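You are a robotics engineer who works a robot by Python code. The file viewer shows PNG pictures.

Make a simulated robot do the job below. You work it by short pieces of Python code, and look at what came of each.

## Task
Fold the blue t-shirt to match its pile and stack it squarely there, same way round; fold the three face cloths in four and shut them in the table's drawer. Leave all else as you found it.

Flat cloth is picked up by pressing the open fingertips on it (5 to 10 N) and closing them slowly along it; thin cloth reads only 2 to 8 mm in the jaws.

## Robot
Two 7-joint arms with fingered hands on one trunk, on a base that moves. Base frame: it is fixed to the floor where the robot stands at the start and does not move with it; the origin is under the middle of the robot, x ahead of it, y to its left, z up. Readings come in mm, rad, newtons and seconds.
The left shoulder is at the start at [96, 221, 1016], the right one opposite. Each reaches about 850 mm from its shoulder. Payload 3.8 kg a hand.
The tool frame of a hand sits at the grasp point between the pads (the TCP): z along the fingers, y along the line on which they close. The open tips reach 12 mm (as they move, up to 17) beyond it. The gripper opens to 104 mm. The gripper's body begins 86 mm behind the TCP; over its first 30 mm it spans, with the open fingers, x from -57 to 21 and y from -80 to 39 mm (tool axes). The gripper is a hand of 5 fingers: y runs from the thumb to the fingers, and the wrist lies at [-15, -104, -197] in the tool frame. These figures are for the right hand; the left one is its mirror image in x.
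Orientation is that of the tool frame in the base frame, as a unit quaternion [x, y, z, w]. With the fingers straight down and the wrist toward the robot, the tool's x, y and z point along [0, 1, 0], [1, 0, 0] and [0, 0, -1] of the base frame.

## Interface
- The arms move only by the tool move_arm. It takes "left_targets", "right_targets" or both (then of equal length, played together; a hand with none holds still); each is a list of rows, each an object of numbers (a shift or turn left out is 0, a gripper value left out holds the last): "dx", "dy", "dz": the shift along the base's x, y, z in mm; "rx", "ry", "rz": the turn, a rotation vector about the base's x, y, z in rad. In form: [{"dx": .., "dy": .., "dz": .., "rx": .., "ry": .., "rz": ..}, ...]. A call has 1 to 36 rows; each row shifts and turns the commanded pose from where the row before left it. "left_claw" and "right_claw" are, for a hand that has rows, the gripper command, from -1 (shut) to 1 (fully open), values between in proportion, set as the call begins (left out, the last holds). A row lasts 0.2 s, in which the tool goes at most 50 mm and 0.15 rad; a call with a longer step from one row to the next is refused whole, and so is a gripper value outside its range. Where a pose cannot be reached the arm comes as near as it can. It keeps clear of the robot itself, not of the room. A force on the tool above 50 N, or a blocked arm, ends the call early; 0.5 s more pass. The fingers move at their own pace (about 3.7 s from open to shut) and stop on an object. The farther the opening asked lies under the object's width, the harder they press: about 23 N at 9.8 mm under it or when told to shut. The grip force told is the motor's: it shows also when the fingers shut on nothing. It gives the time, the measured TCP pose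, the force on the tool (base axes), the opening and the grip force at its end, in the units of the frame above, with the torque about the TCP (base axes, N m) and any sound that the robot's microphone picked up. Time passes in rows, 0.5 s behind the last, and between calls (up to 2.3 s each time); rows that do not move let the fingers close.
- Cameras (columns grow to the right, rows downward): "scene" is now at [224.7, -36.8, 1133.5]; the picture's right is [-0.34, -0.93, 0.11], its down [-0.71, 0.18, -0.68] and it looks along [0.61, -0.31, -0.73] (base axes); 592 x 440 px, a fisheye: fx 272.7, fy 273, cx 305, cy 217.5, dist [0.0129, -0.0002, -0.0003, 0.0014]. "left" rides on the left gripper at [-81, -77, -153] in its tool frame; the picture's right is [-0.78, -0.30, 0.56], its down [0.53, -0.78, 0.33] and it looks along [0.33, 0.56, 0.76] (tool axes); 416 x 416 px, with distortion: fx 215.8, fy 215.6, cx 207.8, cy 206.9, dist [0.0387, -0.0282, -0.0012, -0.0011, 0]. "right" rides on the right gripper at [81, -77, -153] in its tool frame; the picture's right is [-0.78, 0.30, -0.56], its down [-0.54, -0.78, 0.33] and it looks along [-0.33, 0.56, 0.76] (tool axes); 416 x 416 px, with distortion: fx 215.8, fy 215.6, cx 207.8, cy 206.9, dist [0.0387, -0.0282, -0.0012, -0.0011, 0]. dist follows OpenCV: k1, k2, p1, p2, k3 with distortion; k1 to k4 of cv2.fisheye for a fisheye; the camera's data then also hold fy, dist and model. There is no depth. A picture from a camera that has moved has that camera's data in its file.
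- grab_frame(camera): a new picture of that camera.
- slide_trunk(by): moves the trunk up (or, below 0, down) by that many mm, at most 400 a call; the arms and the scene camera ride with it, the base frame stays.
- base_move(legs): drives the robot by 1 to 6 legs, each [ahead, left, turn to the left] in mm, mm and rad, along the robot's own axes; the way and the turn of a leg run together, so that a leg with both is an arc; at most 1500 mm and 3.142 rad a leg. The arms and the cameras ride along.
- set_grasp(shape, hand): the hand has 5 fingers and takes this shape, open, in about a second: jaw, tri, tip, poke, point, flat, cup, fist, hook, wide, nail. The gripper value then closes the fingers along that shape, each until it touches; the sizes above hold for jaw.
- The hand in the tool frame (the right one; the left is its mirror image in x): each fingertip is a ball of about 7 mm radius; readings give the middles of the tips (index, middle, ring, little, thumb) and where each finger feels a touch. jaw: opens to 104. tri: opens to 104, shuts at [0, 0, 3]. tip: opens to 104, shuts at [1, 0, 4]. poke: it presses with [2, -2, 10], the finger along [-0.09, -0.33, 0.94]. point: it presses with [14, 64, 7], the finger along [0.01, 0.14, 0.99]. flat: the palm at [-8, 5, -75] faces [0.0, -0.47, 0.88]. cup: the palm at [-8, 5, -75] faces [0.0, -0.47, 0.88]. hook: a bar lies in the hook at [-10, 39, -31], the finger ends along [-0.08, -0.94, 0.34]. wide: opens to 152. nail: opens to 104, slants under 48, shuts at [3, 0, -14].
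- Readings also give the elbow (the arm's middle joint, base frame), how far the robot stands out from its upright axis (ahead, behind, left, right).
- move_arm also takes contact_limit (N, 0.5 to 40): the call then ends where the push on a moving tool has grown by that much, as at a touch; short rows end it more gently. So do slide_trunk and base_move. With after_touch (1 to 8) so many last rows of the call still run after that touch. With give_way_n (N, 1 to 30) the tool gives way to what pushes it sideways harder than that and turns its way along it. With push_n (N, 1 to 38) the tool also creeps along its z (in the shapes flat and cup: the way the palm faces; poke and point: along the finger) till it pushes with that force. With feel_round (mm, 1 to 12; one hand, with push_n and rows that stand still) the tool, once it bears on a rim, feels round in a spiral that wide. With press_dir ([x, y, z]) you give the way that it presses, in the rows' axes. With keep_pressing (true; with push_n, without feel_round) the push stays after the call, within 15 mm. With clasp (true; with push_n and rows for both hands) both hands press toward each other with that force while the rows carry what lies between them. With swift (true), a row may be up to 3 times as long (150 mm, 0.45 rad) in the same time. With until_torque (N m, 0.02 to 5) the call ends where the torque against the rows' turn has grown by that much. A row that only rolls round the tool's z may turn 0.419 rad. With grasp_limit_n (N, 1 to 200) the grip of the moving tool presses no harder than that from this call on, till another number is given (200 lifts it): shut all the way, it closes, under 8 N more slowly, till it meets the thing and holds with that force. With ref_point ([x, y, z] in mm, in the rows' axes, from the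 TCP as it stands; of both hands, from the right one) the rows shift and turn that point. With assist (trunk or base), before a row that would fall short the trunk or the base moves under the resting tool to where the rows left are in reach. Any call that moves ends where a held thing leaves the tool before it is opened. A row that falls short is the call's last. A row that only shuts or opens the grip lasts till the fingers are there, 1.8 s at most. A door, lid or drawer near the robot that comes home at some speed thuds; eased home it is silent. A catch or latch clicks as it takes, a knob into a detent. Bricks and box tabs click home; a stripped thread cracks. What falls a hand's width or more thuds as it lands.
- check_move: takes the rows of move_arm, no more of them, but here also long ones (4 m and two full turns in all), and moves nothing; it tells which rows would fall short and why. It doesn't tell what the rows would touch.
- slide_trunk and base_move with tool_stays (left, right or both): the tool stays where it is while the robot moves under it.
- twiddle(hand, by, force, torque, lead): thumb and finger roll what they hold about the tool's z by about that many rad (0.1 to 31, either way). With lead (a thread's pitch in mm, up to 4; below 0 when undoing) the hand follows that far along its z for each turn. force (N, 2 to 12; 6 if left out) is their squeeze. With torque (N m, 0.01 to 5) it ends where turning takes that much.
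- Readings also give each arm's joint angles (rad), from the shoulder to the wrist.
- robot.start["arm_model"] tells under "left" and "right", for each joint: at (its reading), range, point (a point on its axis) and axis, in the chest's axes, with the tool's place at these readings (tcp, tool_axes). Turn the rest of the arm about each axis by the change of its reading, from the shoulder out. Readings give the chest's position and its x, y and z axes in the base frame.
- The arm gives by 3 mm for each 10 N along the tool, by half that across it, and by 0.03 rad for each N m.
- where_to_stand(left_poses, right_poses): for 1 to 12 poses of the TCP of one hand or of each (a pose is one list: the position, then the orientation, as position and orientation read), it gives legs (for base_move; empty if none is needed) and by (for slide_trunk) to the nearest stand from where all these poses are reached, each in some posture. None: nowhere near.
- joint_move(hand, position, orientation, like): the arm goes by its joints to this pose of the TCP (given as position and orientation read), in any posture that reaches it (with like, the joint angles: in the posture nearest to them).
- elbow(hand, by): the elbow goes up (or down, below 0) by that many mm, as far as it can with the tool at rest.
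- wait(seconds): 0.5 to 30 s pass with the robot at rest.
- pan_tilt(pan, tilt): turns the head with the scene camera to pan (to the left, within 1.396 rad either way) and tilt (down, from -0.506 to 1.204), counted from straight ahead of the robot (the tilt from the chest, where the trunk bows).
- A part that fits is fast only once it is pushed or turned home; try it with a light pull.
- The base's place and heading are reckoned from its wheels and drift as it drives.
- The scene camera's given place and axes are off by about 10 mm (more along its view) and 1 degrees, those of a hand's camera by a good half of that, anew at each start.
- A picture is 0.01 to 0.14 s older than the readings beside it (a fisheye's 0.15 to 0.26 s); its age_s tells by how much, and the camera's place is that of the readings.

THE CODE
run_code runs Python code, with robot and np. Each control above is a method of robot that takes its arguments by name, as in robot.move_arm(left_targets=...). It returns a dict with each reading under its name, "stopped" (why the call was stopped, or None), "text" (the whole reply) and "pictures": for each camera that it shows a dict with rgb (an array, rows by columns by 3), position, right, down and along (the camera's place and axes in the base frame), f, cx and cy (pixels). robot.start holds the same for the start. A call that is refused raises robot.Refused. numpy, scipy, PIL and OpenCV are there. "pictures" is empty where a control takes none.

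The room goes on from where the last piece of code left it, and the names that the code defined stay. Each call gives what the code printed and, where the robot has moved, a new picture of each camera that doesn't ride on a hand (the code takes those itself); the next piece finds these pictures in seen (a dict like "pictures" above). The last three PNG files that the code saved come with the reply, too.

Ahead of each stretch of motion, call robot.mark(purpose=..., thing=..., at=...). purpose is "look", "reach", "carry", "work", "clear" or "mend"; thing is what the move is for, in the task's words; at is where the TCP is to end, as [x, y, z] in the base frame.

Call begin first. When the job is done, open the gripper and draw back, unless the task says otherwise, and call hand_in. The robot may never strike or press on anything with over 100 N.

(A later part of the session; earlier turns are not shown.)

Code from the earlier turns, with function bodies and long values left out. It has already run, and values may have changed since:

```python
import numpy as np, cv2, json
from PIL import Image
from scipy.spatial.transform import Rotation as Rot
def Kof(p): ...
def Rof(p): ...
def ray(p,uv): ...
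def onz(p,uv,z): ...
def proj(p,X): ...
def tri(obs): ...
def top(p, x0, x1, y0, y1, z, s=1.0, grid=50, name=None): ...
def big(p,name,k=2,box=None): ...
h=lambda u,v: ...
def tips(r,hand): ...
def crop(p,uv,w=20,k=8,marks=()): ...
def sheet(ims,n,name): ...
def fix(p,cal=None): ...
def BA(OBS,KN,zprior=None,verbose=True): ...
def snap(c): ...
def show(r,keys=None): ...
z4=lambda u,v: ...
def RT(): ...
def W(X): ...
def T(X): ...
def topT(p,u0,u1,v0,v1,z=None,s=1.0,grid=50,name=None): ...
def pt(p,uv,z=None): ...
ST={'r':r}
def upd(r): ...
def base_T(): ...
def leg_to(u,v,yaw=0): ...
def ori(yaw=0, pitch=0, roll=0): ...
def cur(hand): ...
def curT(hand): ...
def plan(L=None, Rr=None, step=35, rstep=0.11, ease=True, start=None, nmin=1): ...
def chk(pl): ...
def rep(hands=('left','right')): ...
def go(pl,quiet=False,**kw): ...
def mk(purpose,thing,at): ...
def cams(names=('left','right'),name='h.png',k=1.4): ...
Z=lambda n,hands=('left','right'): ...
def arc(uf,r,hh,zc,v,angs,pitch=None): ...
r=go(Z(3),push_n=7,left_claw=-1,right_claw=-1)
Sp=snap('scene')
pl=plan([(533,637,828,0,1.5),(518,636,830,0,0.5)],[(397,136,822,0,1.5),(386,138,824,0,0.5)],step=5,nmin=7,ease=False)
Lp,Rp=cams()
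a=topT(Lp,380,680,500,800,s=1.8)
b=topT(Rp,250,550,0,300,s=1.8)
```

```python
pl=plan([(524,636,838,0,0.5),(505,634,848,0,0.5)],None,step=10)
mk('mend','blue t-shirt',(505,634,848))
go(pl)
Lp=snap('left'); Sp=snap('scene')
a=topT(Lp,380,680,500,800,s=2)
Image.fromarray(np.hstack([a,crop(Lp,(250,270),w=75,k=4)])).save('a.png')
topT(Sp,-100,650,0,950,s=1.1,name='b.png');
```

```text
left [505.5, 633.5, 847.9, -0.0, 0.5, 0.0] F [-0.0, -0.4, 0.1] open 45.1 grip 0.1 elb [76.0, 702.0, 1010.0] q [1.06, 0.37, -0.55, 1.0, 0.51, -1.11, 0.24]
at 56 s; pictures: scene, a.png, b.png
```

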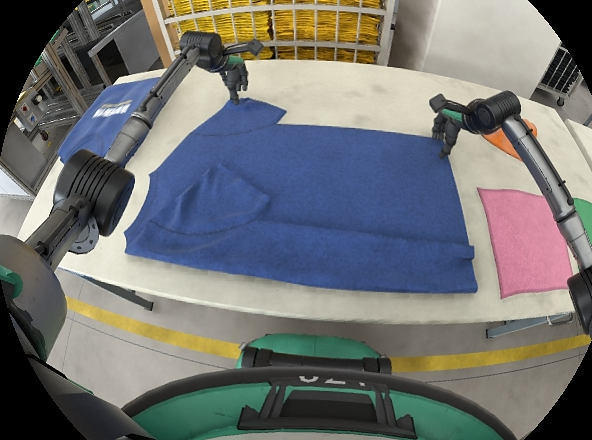

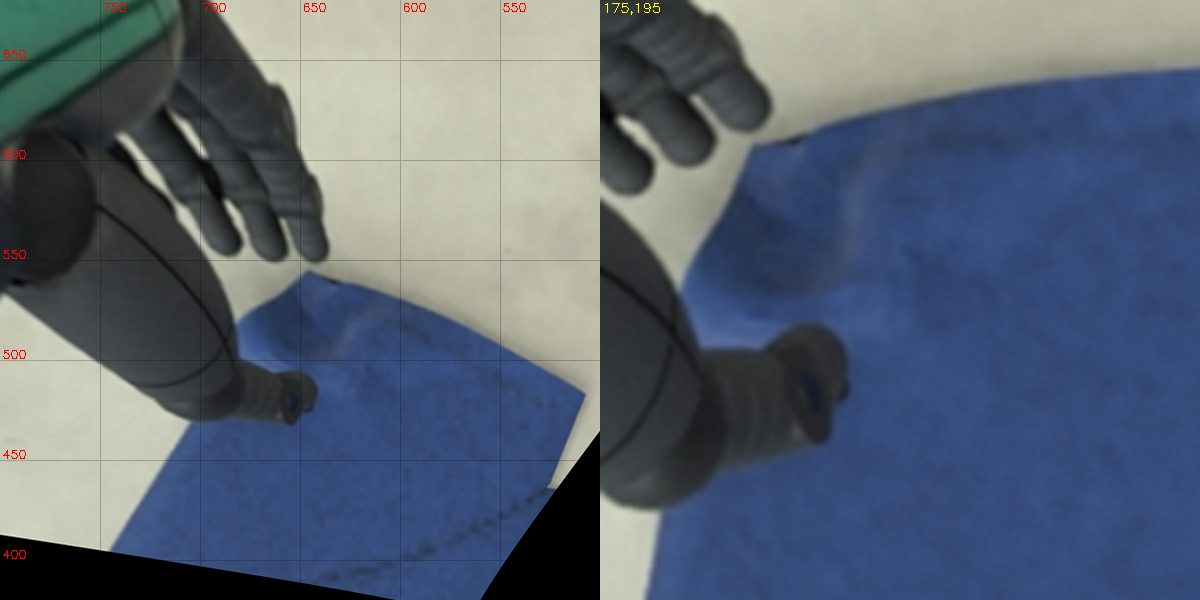

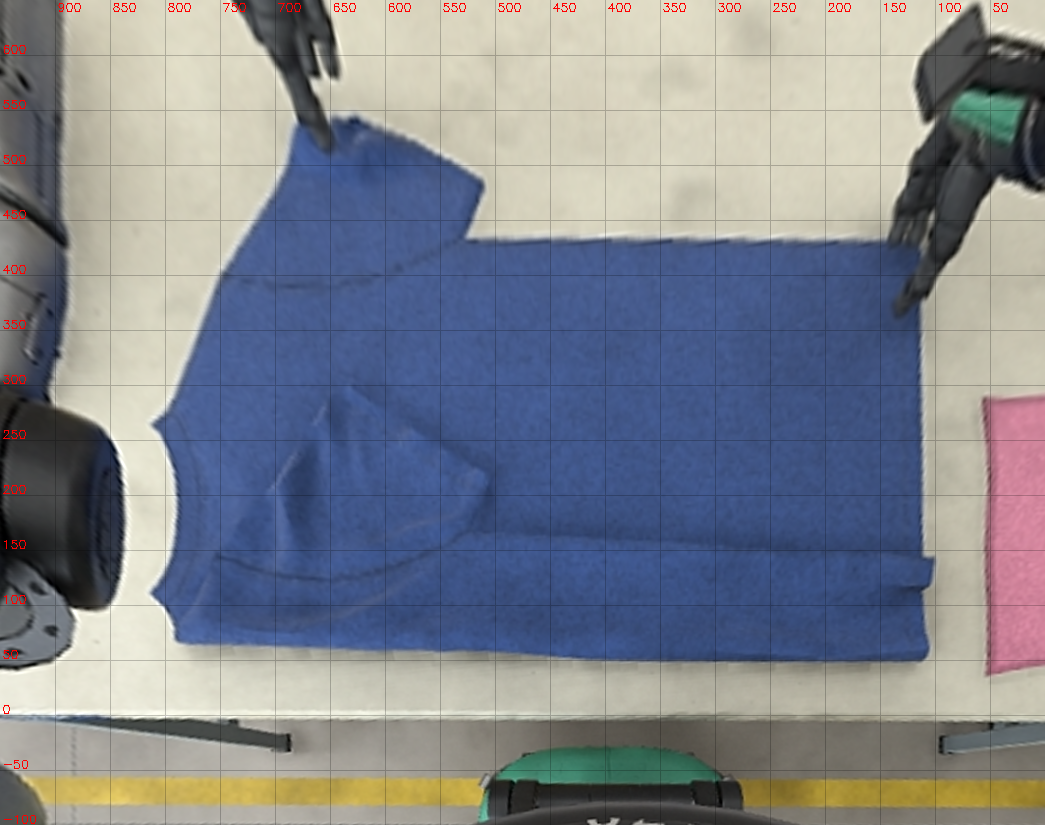

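```python
pl=plan([(501,639,822,0,0.5)],[(387,138,817,0,0.5)],step=12)
mk('mend','blue t-shirt',(501,639,817))
go(pl,quiet=True)
r=go(Z(5),push_n=7)
r=go(Z(3),push_n=7,left_claw=-1,right_claw=-1)
print(r['left_fingertips'],r['right_fingertips'])
Lp,Rp=snap('left'),snap('right'); Sp=snap('scene')
Image.fromarray(np.hstack([crop(Lp,(225,245),w=70,k=4),crop(Rp,(185,245),w=70,k=4)])).save('a.png')
topT(Sp,-100,650,0,950,s=1.1,name='b.png');
```

```text
left [501.2, 639.5, 817.2, -0.0, 0.7, -0.0] F [-0.1, 0.6, 6.1] open 44.8 grip 0.1 elb [70.0, 702.0, 1000.0] q [1.02, 0.37, -0.55, 0.96, 0.51, -1.04, 0.23]
right [387.2, 137.6, 810.4, -0.0, 0.7, 0.1] F [-0.3, -0.1, 6.9] open 46.0 grip 0.0 elb [-17.0, -13.0, 978.0] q [0.73, 0.73, -0.65, 1.61, 0.58, -1.14, 0.55]
left [500.4, 640.2, 817.9, -0.0, 0.8, 0.1] F [-0.2, 0.9, 7.1] open 0.0 grip 23.4 elb [69.0, 702.0, 999.0] q [1.02, 0.37, -0.55, 0.97, 0.51, -1.04, 0.23]
right [386.8, 137.7, 811.1, -0.0, 0.6, 0.1] F [-1.6, -0.5, 7.5] open 0.0 grip 22.9 elb [-17.0, -13.0, 978.0] q [0.73, 0.73, -0.65, 1.61, 0.58, -1.14, 0.55]
[[-6.3, 4.2, 4.8], [10.0, 2.3, 4.8], [26.6, 0.3, 0.4], [41.7, 1.5, -12.1], [-0.1, -11.0, 3.5]] [[6.8, 3.3, 5.3], [-10.6, 3.6, 4.1], [-27.5, 0.1, 0.7], [-43.0, 1.4, -12.1], [0.3, -9.7, 3.8]]
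at 63 s; pictures: scene, a.png, b.png
```

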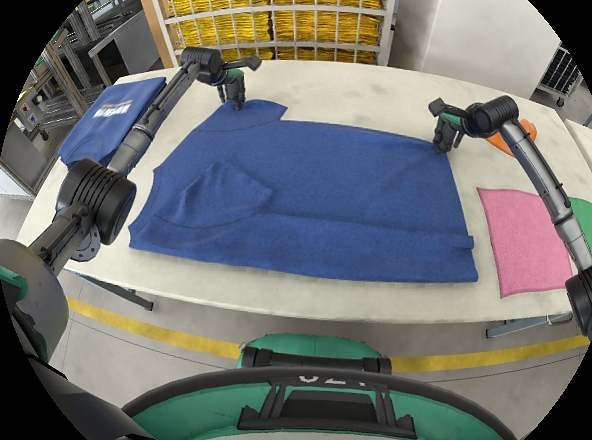

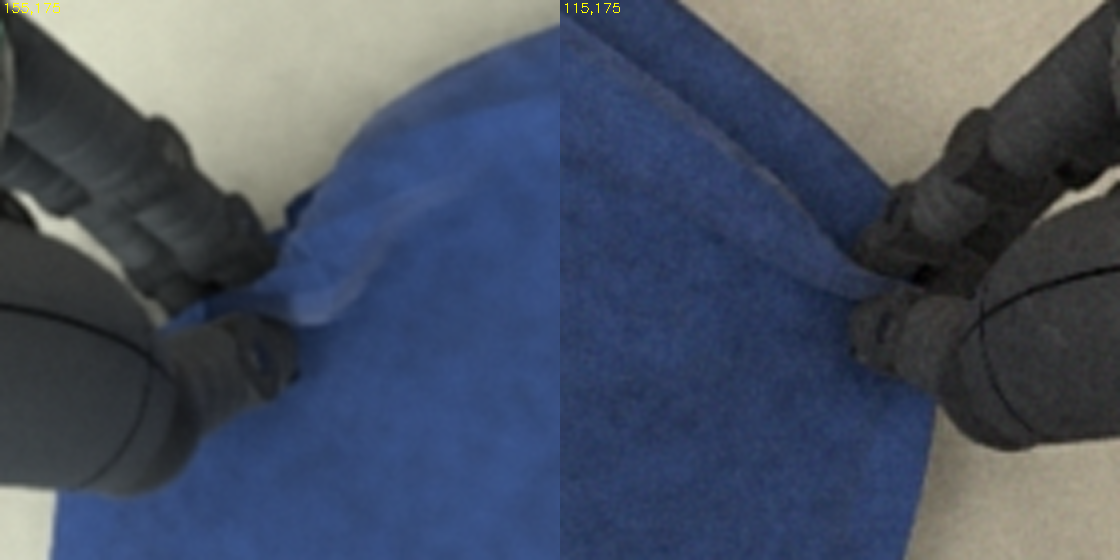

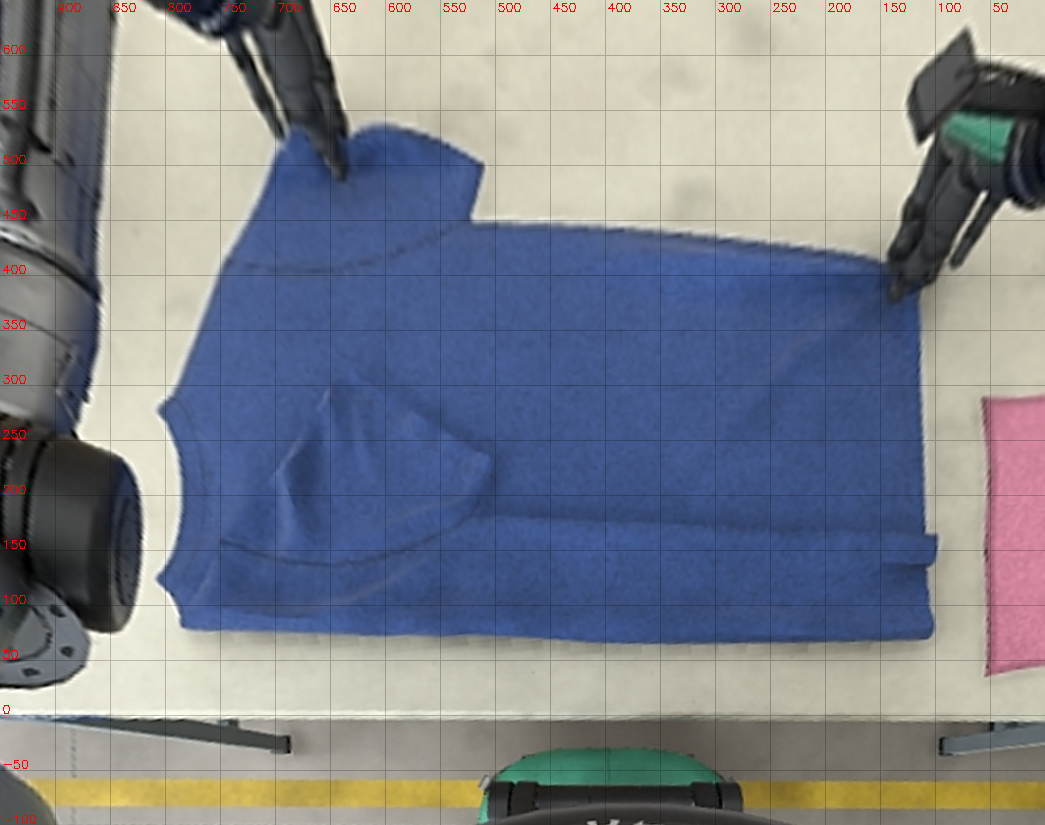

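```python
def pre(dz=-5,hands=('left','right')): return {k:curT(k)+[0,0,dz,0,0,0] for k in hands}
def arc2(u0,u1,hh,zc,v0,v1,angs,p1=0,zend=14,yaw=0):
    out=[]
    for a in angs:
        f=(1-np.cos(np.radians(a)))/2
        out.append((u0+(u1-u0)*f,v0+(v1-v0)*f,zc+hh*np.sin(np.radians(a))+a/180*zend,yaw,p1*a/180))
    return out
angs=[30,60,90,120,150,180]
pl=plan(arc2(500,216,110,817,640,640,angs,12,22),arc2(387,310,28,811,138,138,angs,12,18),step=22,start=pre())
chk(pl)
mk('work','blue t-shirt',(216,640,839))
r=go(pl)
Lp,Rp=cams(); Sp=snap('scene')
topT(Sp,-100,650,0,950,s=1.1,name='b.png');
```

```text
every row is in reach
left [216.2, 639.5, 838.8, 0.3, 11.4, -0.2] F [0.2, -0.6, 0.2] open 0.0 grip 22.8 elb [-196.0, 837.0, 970.0] q [-0.22, 0.89, -0.05, 2.41, 0.27, -1.1, 0.74]
right [310.8, 138.3, 829.2, 0.1, 11.9, 0.3] F [-0.6, 0.2, 0.5] open 0.0 grip 23.3 elb [-102.0, -66.0, 991.0] q [0.36, 0.98, -0.51, 2.07, 0.37, -1.01, 0.83]
at 68 s; pictures: scene, h.png, b.png
```

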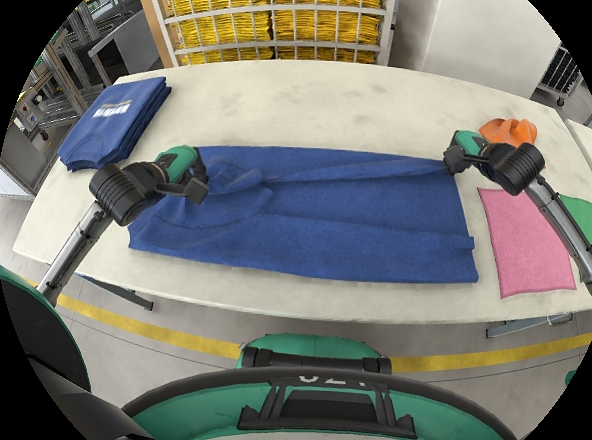

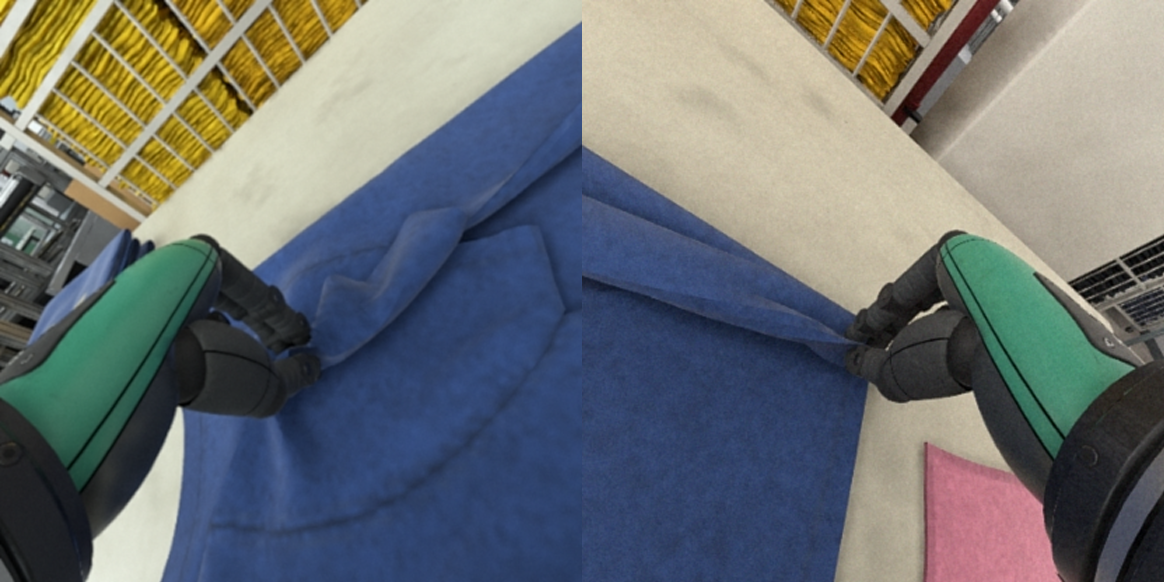

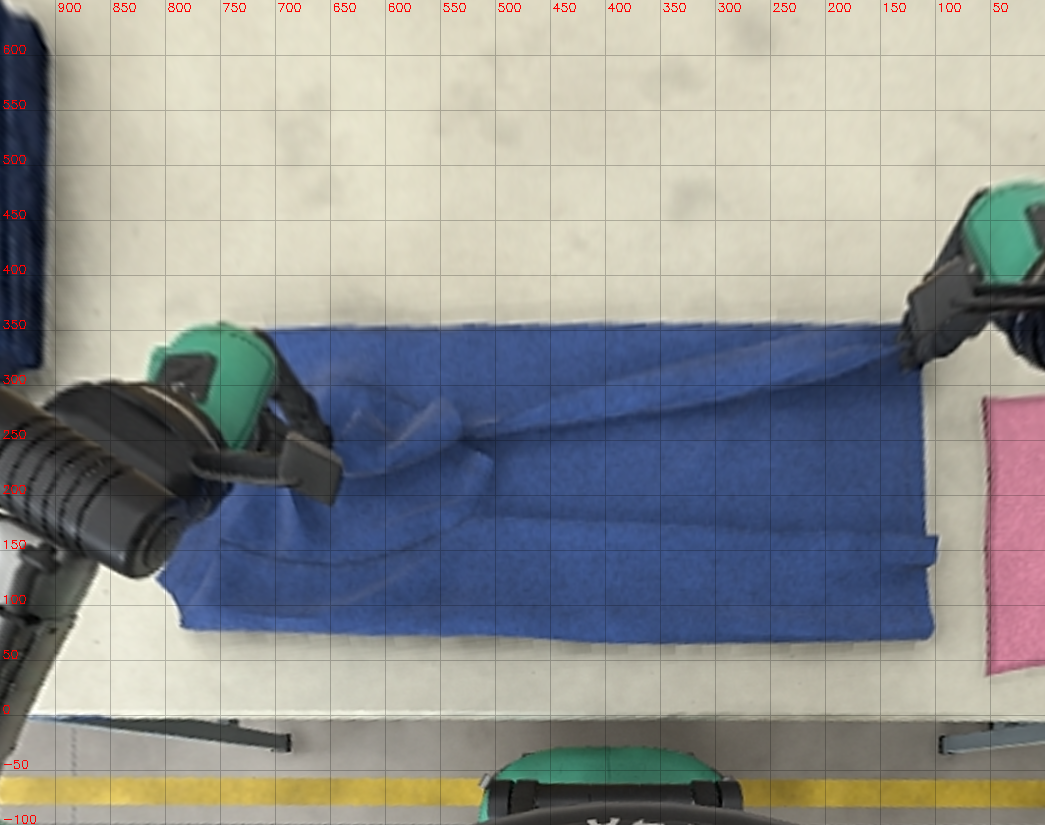

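```python
pl=plan([(212,640,837,0,12)],[(300,139,826,0,12)],step=8)
mk('work','blue t-shirt',(212,640,837))
go(pl,quiet=True)
pl=plan([(190,640,836,0,4)],[(278,140,823,0,4)],nmin=7,ease=False)
mk('clear','blue t-shirt',(190,640,836))
go(pl,left_claw=-0.15,right_claw=-0.15)
Lp,Rp=cams(); Sp=snap('scene')
topT(Sp,-100,650,0,950,s=1.1,name='b.png');
```

```text
left [190.8, 639.5, 835.6, 0.1, 3.9, 0.3] F [0.2, -0.4, 0.3] open 44.4 grip 0.0 elb [-191.0, 845.0, 979.0] q [-0.2, 0.93, -0.04, 2.44, 0.4, -1.23, 0.73]
right [277.4, 140.2, 822.5, -0.1, 4.3, 0.1] F [0.0, -0.1, 0.0] open 45.0 grip 0.1 elb [-104.0, -74.0, 1003.0] q [0.37, 1.03, -0.52, 2.12, 0.5, -1.12, 0.83]
at 71 s; pictures: scene, h.png, b.png
```

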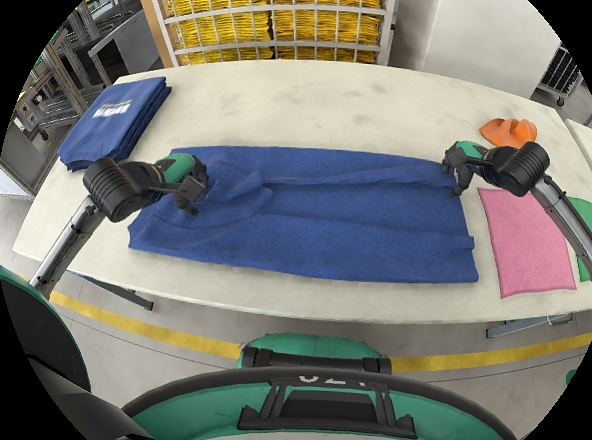

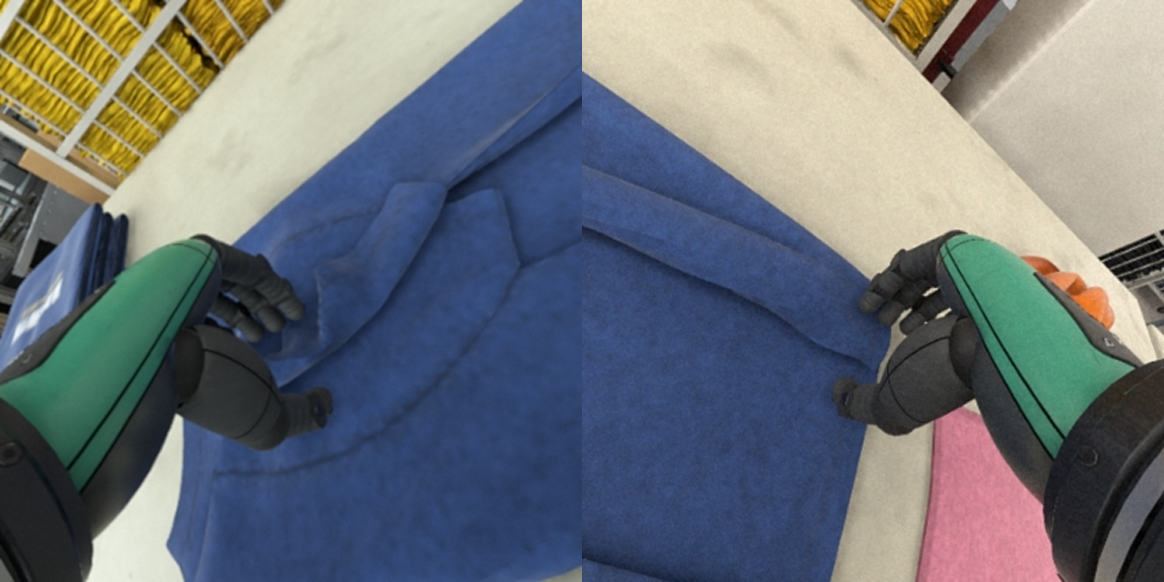

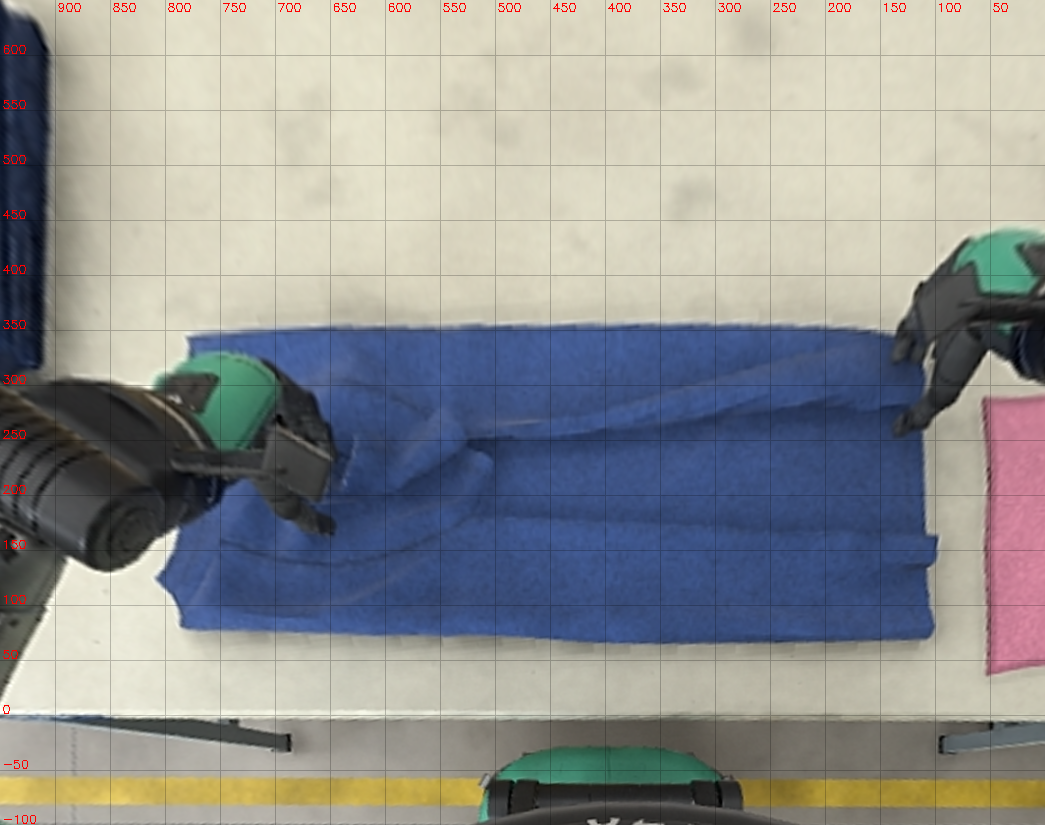

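```python
Image.fromarray(np.hstack([crop(Lp,(270,200),w=100,k=3),crop(Rp,(140,200),w=100,k=3)])).save('a.png')
def enh(im,lo=20,hi=170):
    g=im[...,2].astype(float); g=np.clip((g-lo)/(hi-lo),0,1); return (np.dstack([g,g,g])*255).astype(np.uint8)
def avg(c,n=6):
    ps=[snap(c) for _ in range(n)]; p=dict(ps[0]); p['rgb']=np.mean([q['rgb'] for q in ps],axis=0).astype(np.uint8); return p
Sa=avg('scene')
im=topT(Sa,30,400,60,860,s=1.5,grid=0); Image.fromarray(enh(im,70,175)).save('b.png')
```

```text
at 71 s; pictures: a.png, b.png
```

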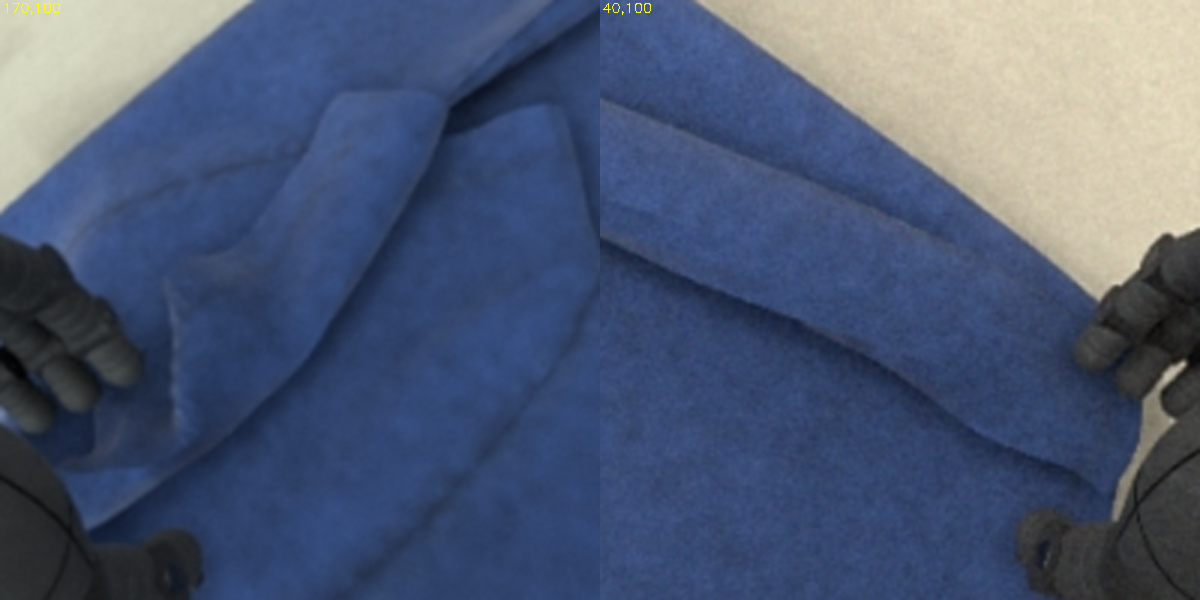

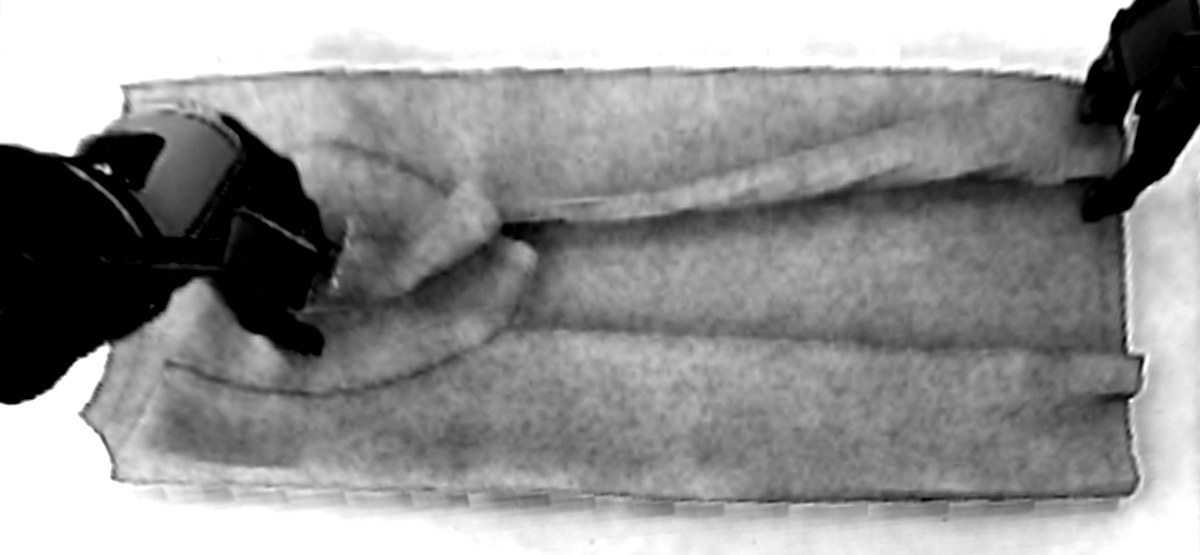

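```python
pl=plan([(180,636,836,0,-6),(150,632,836,0,-12),(105,632,837,0,-18)],[(268,142,821,0,-4),(240,143,821,0,-8),(200,143,821,0,-8)],step=14)
chk(pl)
mk('work','blue t-shirt',(105,632,837))
go(pl)
Lp,Rp=cams(); Sp=avg('scene',3)
topT(Sp,-100,650,0,950,s=1.1,name='b.png');
```

```text
every row is in reach
left [104.2, 632.7, 837.0, -0.3, -18.0, -0.5] F [-0.1, 0.1, 0.9] open 44.4 grip 0.0 elb [-182.0, 858.0, 995.0] q [-0.19, 1.0, 0.02, 2.51, 0.75, -1.56, 0.75]
right [200.6, 143.7, 821.0, 0.2, -7.9, 0.2] F [1.0, -0.0, 0.6] open 44.8 grip 0.1 elb [-120.0, -93.0, 1032.0] q [0.29, 1.16, -0.48, 2.27, 0.7, -1.26, 0.86]
at 73 s; pictures: scene, h.png, b.png
```

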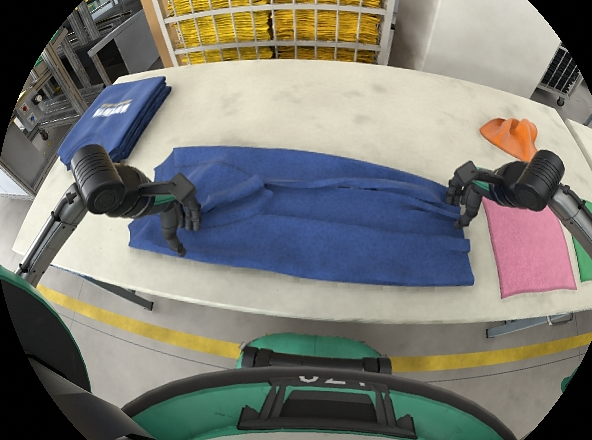

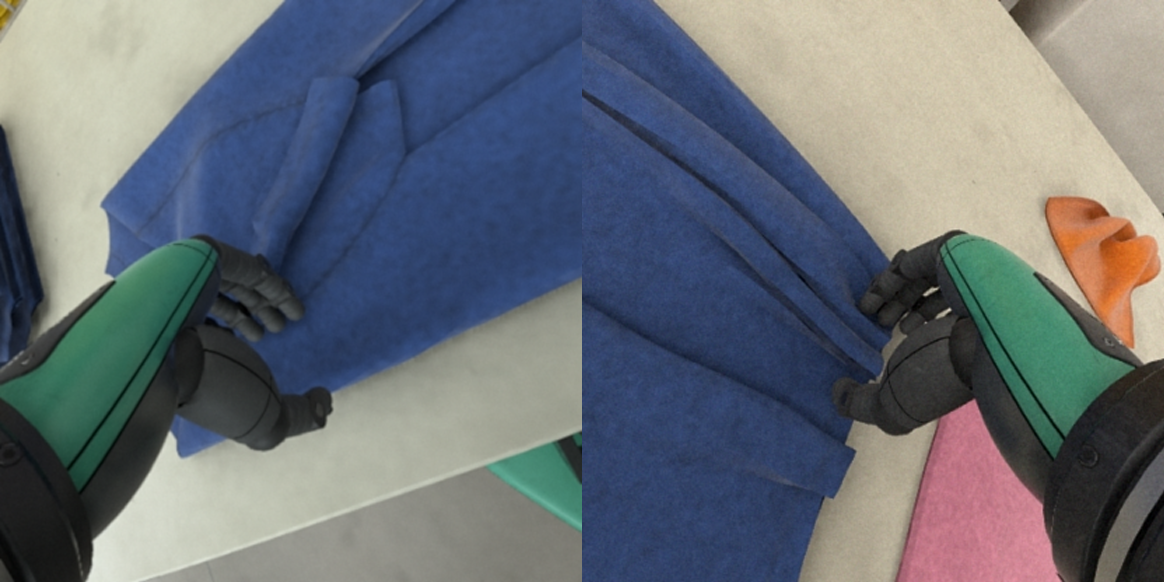

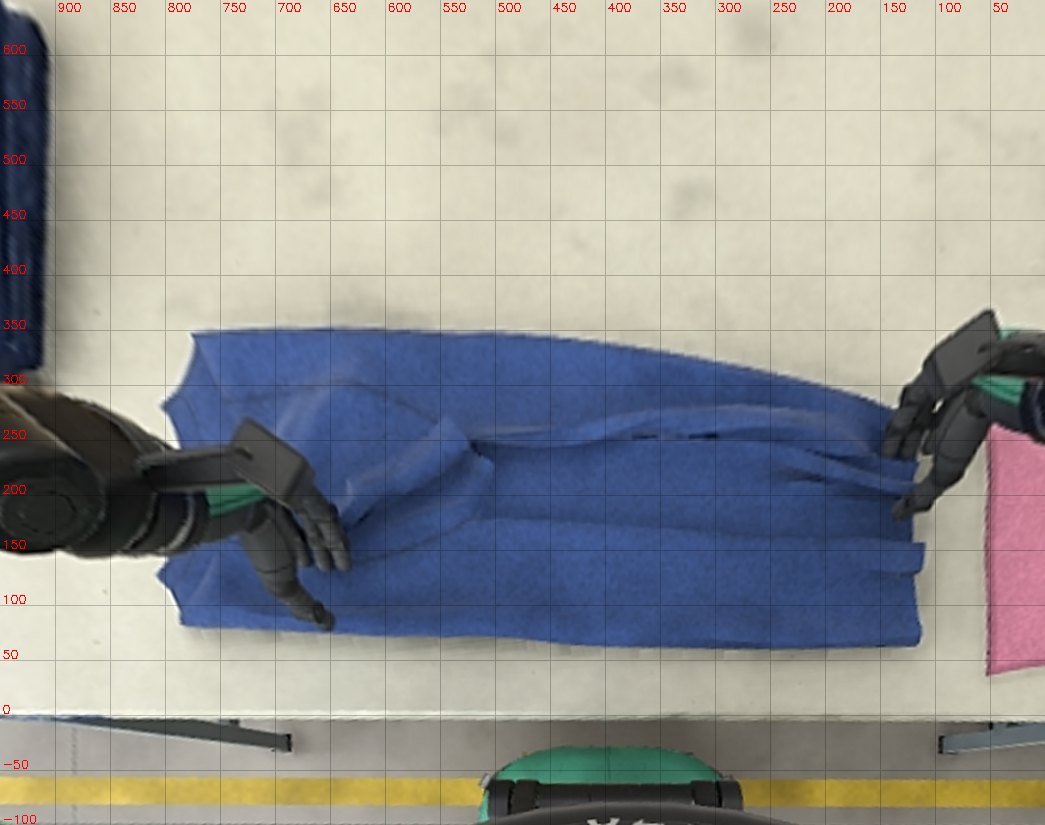

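```python
pl=plan(None,[(215,143,820,0,-8),(282,140,820,0,-8)],step=14)
mk('mend','blue t-shirt',(282,140,820))
go(pl)
Lp,Rp=cams(); Sp=avg('scene',3)
topT(Sp,-100,650,0,950,s=1.1,name='b.png');
```

```text
right [282.2, 140.1, 820.5, 0.2, -7.9, -0.4] F [-0.5, 0.1, 0.9] open 44.5 grip 0.0 elb [-66.0, -55.0, 991.0] q [0.55, 0.92, -0.57, 1.97, 0.69, -1.34, 0.67]
at 75 s; pictures: scene, h.png, b.png
```

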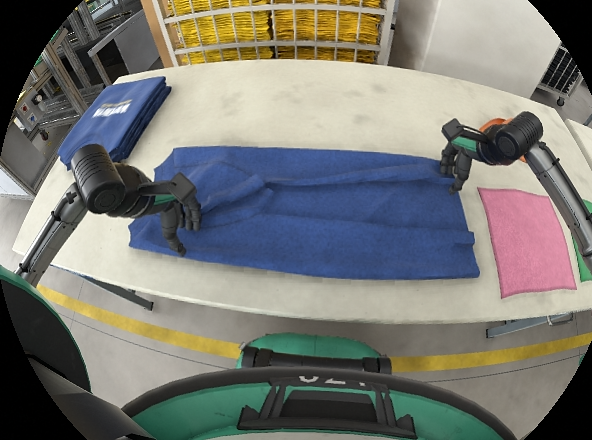

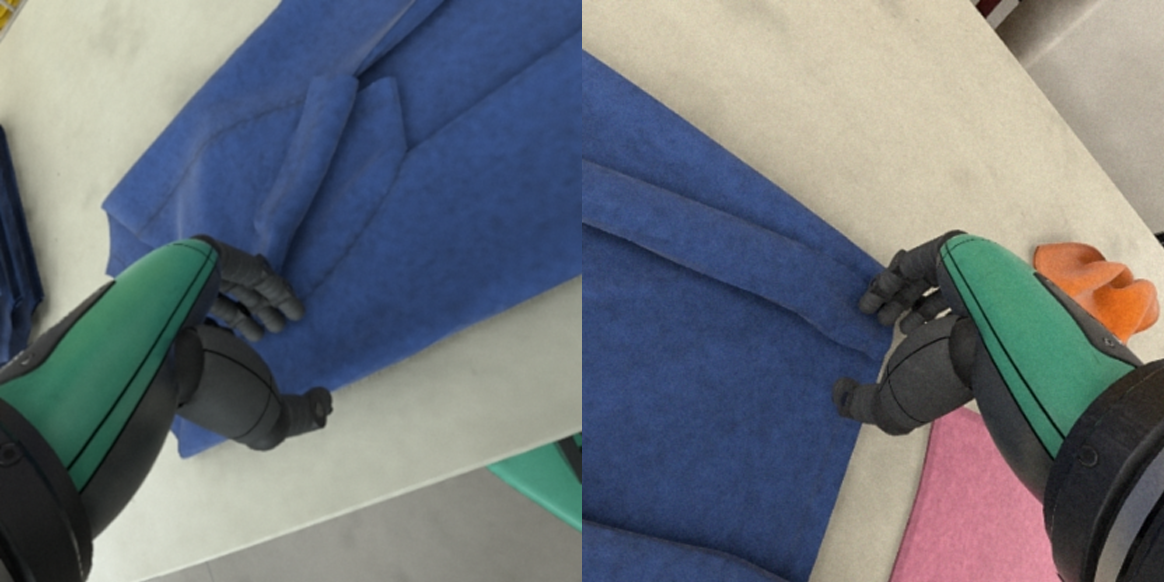

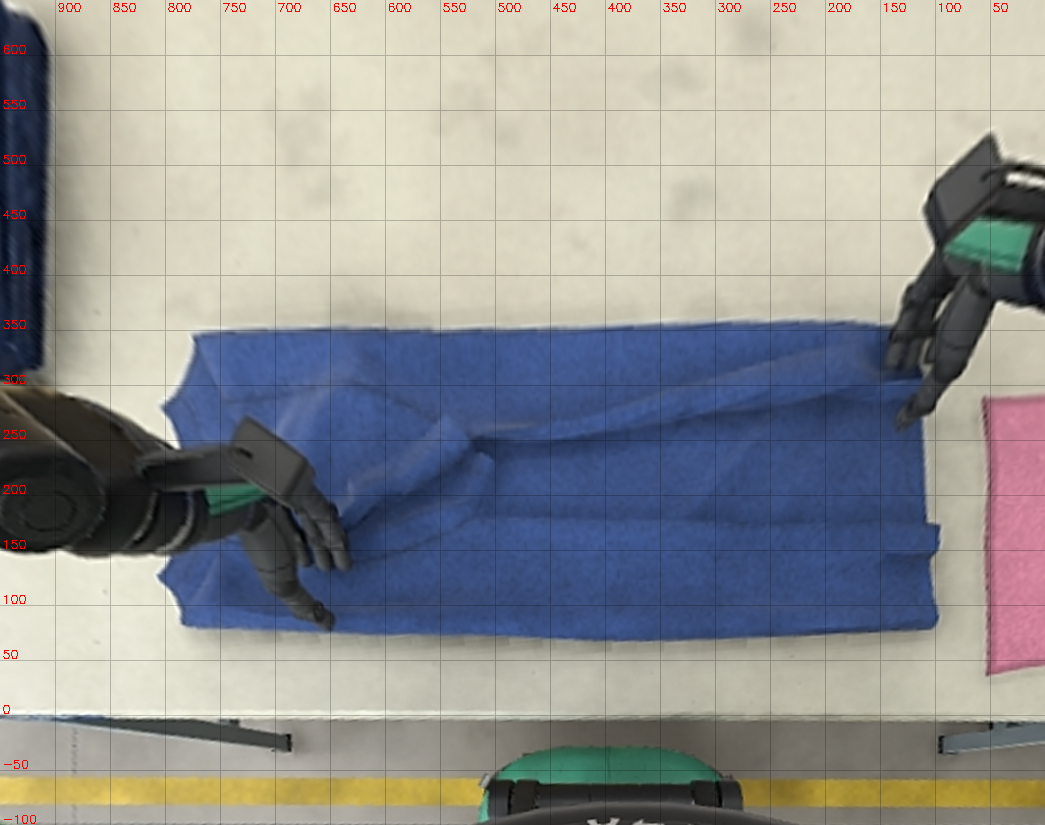

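```python
def rel(wps,b):
    # waypoints meant for base pose b=(u,v,yaw deg) -> same relative poses at the present base
    bu,bv,by=base_T(); d=np.degrees(by)-b[2]; out=[]
    for w in wps:
        w=list(w)+[0]*(6-len(w))
        q=Rot.from_euler('z',d,degrees=True).apply([w[0]-b[0],w[1]-b[1],0])
        out.append((bu+q[0],bv+q[1],w[2],w[3]+d,w[4],w[5]))
    return out
def longrows(L=None,Rr=None):
    out={}
    for k,w in(('left',L),('right',Rr)):
        if w is None: continue
        A=np.array([curT(k)]+[list(x)+[0]*(6-len(x)) for x in w],float); rows=[]
        for i in range(len(A)-1):
            d=W(A[i+1,:3])-W(A[i,:3]); rv=(ori(*A[i+1,3:])*ori(*A[i,3:]).inv()).as_rotvec()
            rows.append(dict(zip(('dx','dy','dz','rx','ry','rz'),map(float,np.r_[d,rv]))))
        out[k+'_targets']=rows
    return out
b1=(-290,710,0); b2=(-290,310,0)
Lw=[(104,632,890,0,-15)]+rel([(103,758,900,-90,0),(103,758,816,-90,0),(103,660,1010,-90,0)],b1)+rel([(103,162,835,-90,0),(103,60,835,-90,0)],b2)
Rw=[(282,140,880,0,-5)]+rel([(318,744,900,90,0),(318,744,810,90,0),(318,650,1005,90,0)],b1)+rel([(318,176,830,90,0),(318,70,830,90,0)],b2)
chk(longrows(Lw,Rw));
```

```text
left hand would fall short: row 1, 2 (row 1: joint 4 at its end (1 is at the shoulder); short by 51.0 mm and 0.07 rad; another posture of the arm reaches the last pose; with assist the robot looks for a place from which the rows are in reach)
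at 75 s; pictures: scene
```

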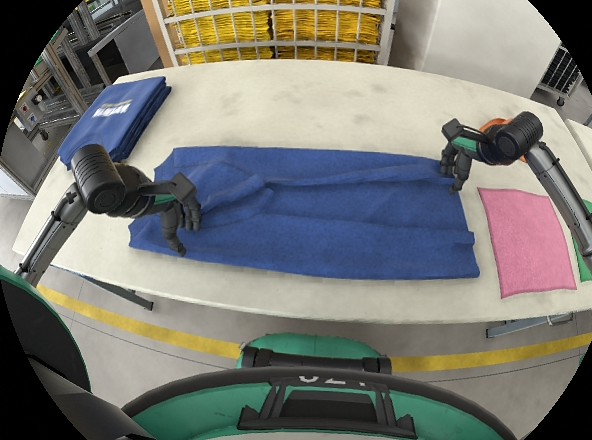

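```python
Lw=[(112,632,862,0,-26),(165,600,895,-20,-20)]+rel([(103,758,900,-90,0),(103,758,816,-90,0),(103,660,1010,-90,0)],b1)+rel([(103,162,835,-90,0),(103,60,835,-90,0)],b2)
Rw=[(284,140,850,0,-8),(310,200,895,20,-5)]+rel([(318,744,900,90,0),(318,744,810,90,0),(318,650,1005,90,0)],b1)+rel([(318,176,830,90,0),(318,70,830,90,0)],b2)
chk(longrows(Lw,Rw));
pl=plan(Lw[:3],Rw[:3],step=38,rstep=.13); print(len(pl['left_targets'])); chk(pl);
```

```text
every row is in reach
16
every row is in reach
at 75 s; pictures: scene
```

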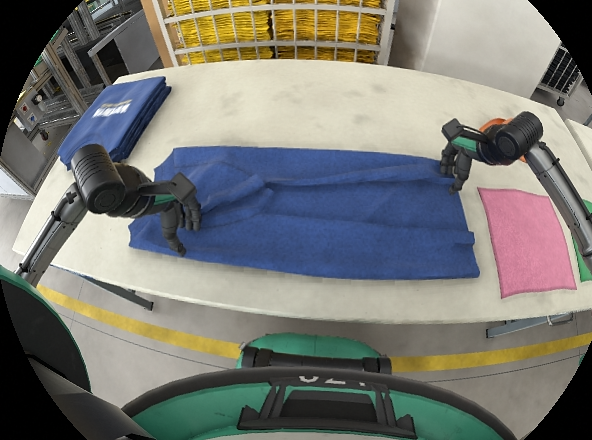

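```python
mk('reach','blue t-shirt',(103,758,900))
go(pl,left_claw=-0.22,right_claw=-0.22)
S5=avg('scene',3)
r=upd(robot.base_move(legs=[leg_to(-290,710,0)])); rep(); print(base_T())
Lp,Rp=cams(); Sp=avg('scene',3)
a=topT(Lp,30,400,600,900,s=1.8);b=topT(Rp,30,400,600,900,s=1.8)
Image.fromarray(np.hstack([a,b])).save('a.png')
topT(Sp,-100,750,50,1300,s=0.9,name='b.png');
```

```text
left [185.8, 439.1, 899.3, -90.6, -0.2, -0.0] F [0.2, 0.0, 0.2] open 42.0 grip 0.0 elb [-2.0, 762.0, 960.0] q [0.72, 0.6, -0.63, 2.05, 1.32, -1.53, -0.59]
right [400.0, 424.0, 899.1, 89.3, -0.3, 0.4] F [0.2, 0.0, 0.3] open 40.1 grip 0.1 elb [116.0, 186.0, 1068.0] q [1.33, 0.01, -0.8, 0.72, 1.31, -1.42, -1.07]
left [104.9, 750.6, 899.9, -90.1, -0.0, 0.0] F [0.4, -0.5, 0.4] open 42.0 grip 0.0 elb [-85.0, 1074.0, 960.0] q [0.72, 0.61, -0.63, 2.05, 1.32, -1.53, -0.59]
right [320.0, 736.5, 898.9, 89.4, -0.2, 0.4] F [-0.2, 0.2, 0.2] open 40.1 grip 0.2 elb [36.0, 498.0, 1068.0] q [1.33, 0.01, -0.8, 0.72, 1.31, -1.42, -1.07]
(np.float64(-290.1), np.float64(702.3), np.float64(-0.002))
at 81 s; pictures: scene, h.png, a.png, b.png
```

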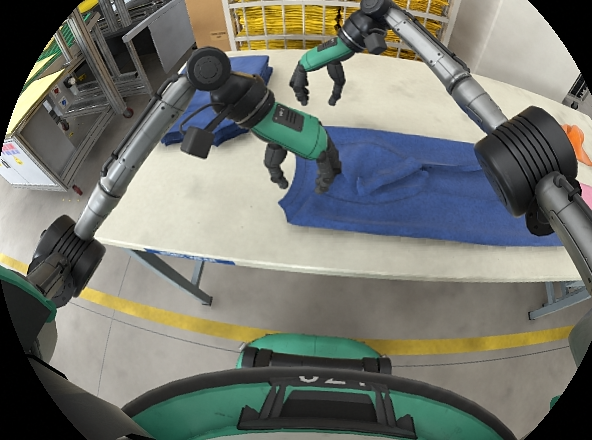

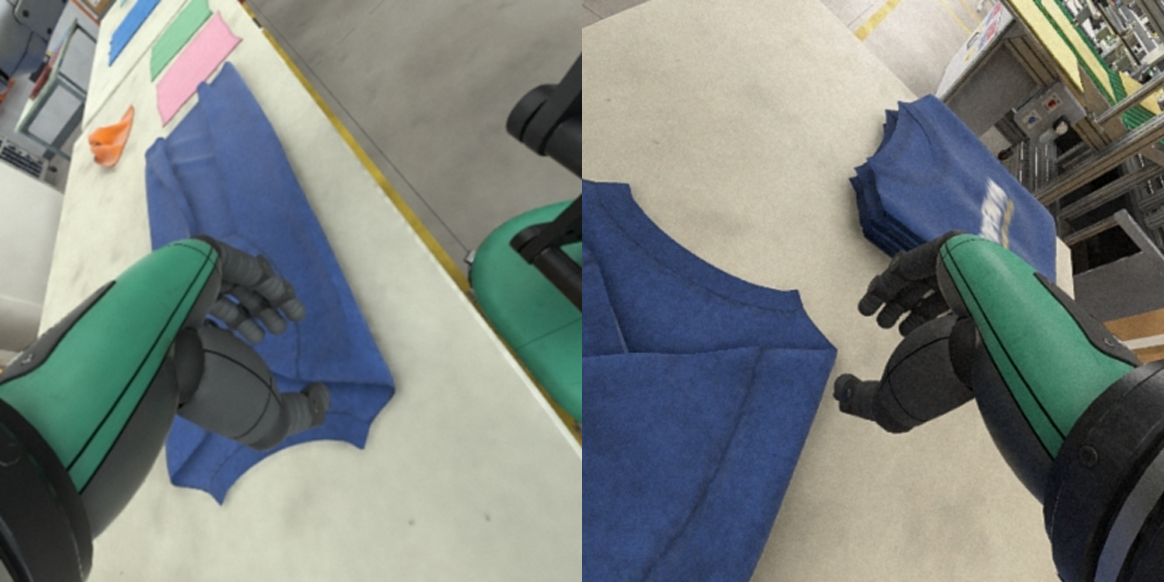

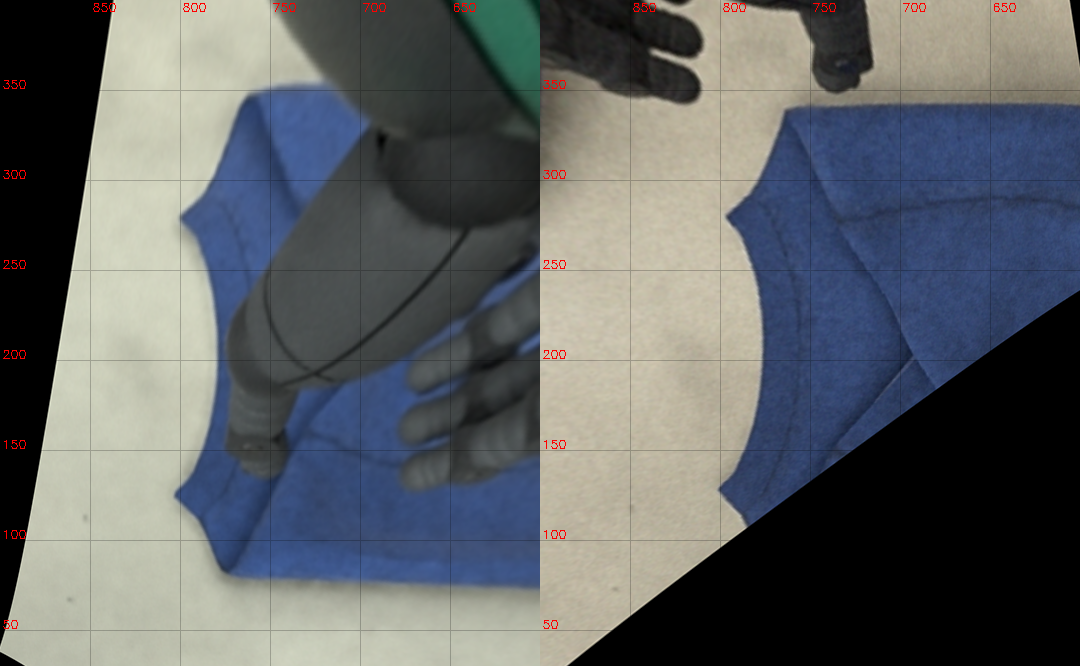

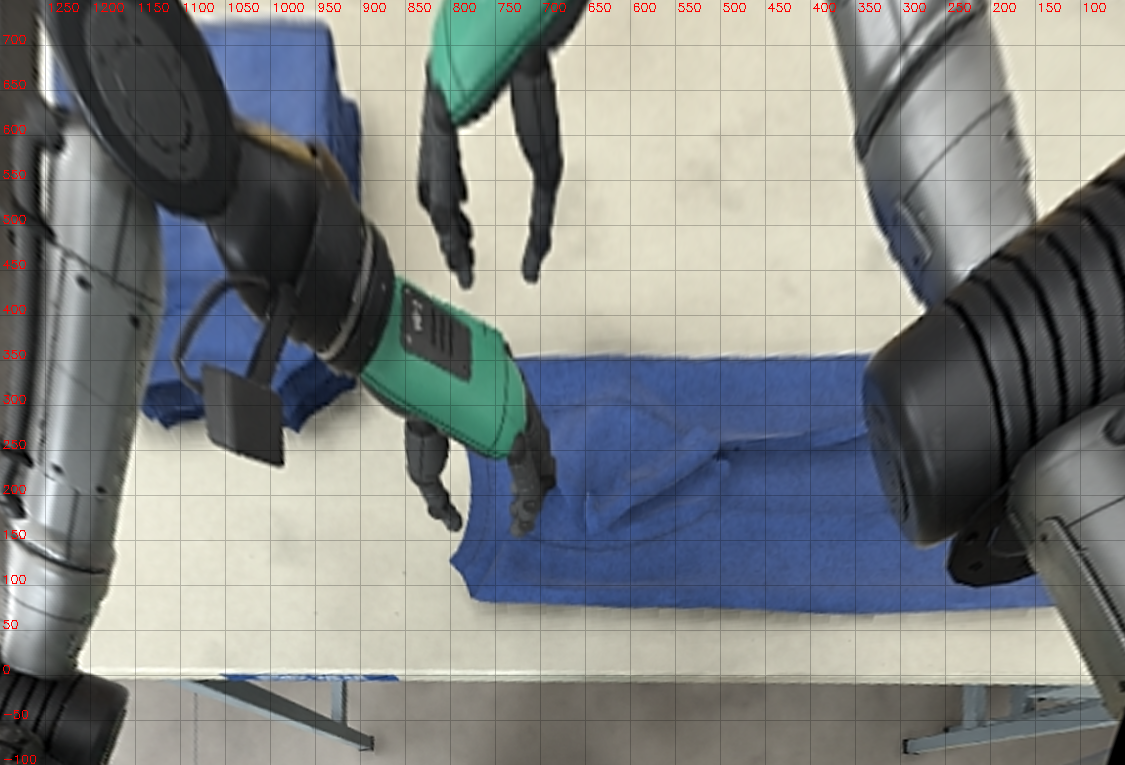

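```python
pl=plan([(101,749,850,-90,1.5),(101,749,826,-90,1.5)],[(313,737,846,90,-0.5),(313,737,822,90,-0.5)],step=25)
chk(pl)
mk('reach','blue t-shirt',(101,749,818))
go(pl,quiet=True)
r=go(Z(6),push_n=7)
mk('work','blue t-shirt',(101,749,818))
r=go(Z(2),push_n=7,left_claw=-1,right_claw=-1)
print(r['left_fingertips'],r['right_fingertips'])
Lp,Rp=cams(); Sp=avg('scene',2)
Image.fromarray(np.hstack([crop(Lp,(225,245),w=70,k=4),crop(Rp,(185,245),w=70,k=4)])).save('a.png')
topT(Sp,-100,750,50,1300,s=0.9,name='b.png');
```

```text
every row is in reach
left [100.5, 748.8, 816.5, -90.1, 1.9, 0.3] F [0.6, 0.1, 6.0] open 40.0 grip 0.0 elb [-120.0, 1078.0, 939.0] q [0.56, 0.62, -0.68, 1.97, 1.23, -1.35, -0.75]
right [312.9, 738.3, 810.4, 90.0, -1.0, -0.3] F [-0.1, -0.4, 7.6] open 40.5 grip 0.1 elb [25.0, 511.0, 1041.0] q [1.23, -0.03, -0.81, 0.6, 1.27, -1.29, -1.22]
left [100.2, 748.9, 817.5, -90.3, 1.8, 0.4] F [0.0, -0.2, 7.5] open 0.0 grip 22.6 elb [-120.0, 1078.0, 939.0] q [0.56, 0.62, -0.68, 1.98, 1.23, -1.35, -0.75]
right [312.4, 738.6, 810.8, 90.0, -0.7, -0.3] F [0.5, 0.6, 6.4] open 0.0 grip 23.0 elb [24.0, 511.0, 1040.0] q [1.23, -0.03, -0.81, 0.6, 1.27, -1.29, -1.21]
[[-9.7, 6.4, 4.0], [10.7, 7.4, 4.0], [27.2, 0.7, 0.3], [42.8, 1.7, -12.6], [1.4, -9.1, 4.2]] [[6.1, 0.2, 3.4], [-7.9, -0.2, 4.3], [-27.8, -0.4, 0.0], [-42.5, 0.5, -11.6], [0.5, -12.8, 1.9]]
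at 89 s; pictures: scene, h.png, a.png, b.png
```

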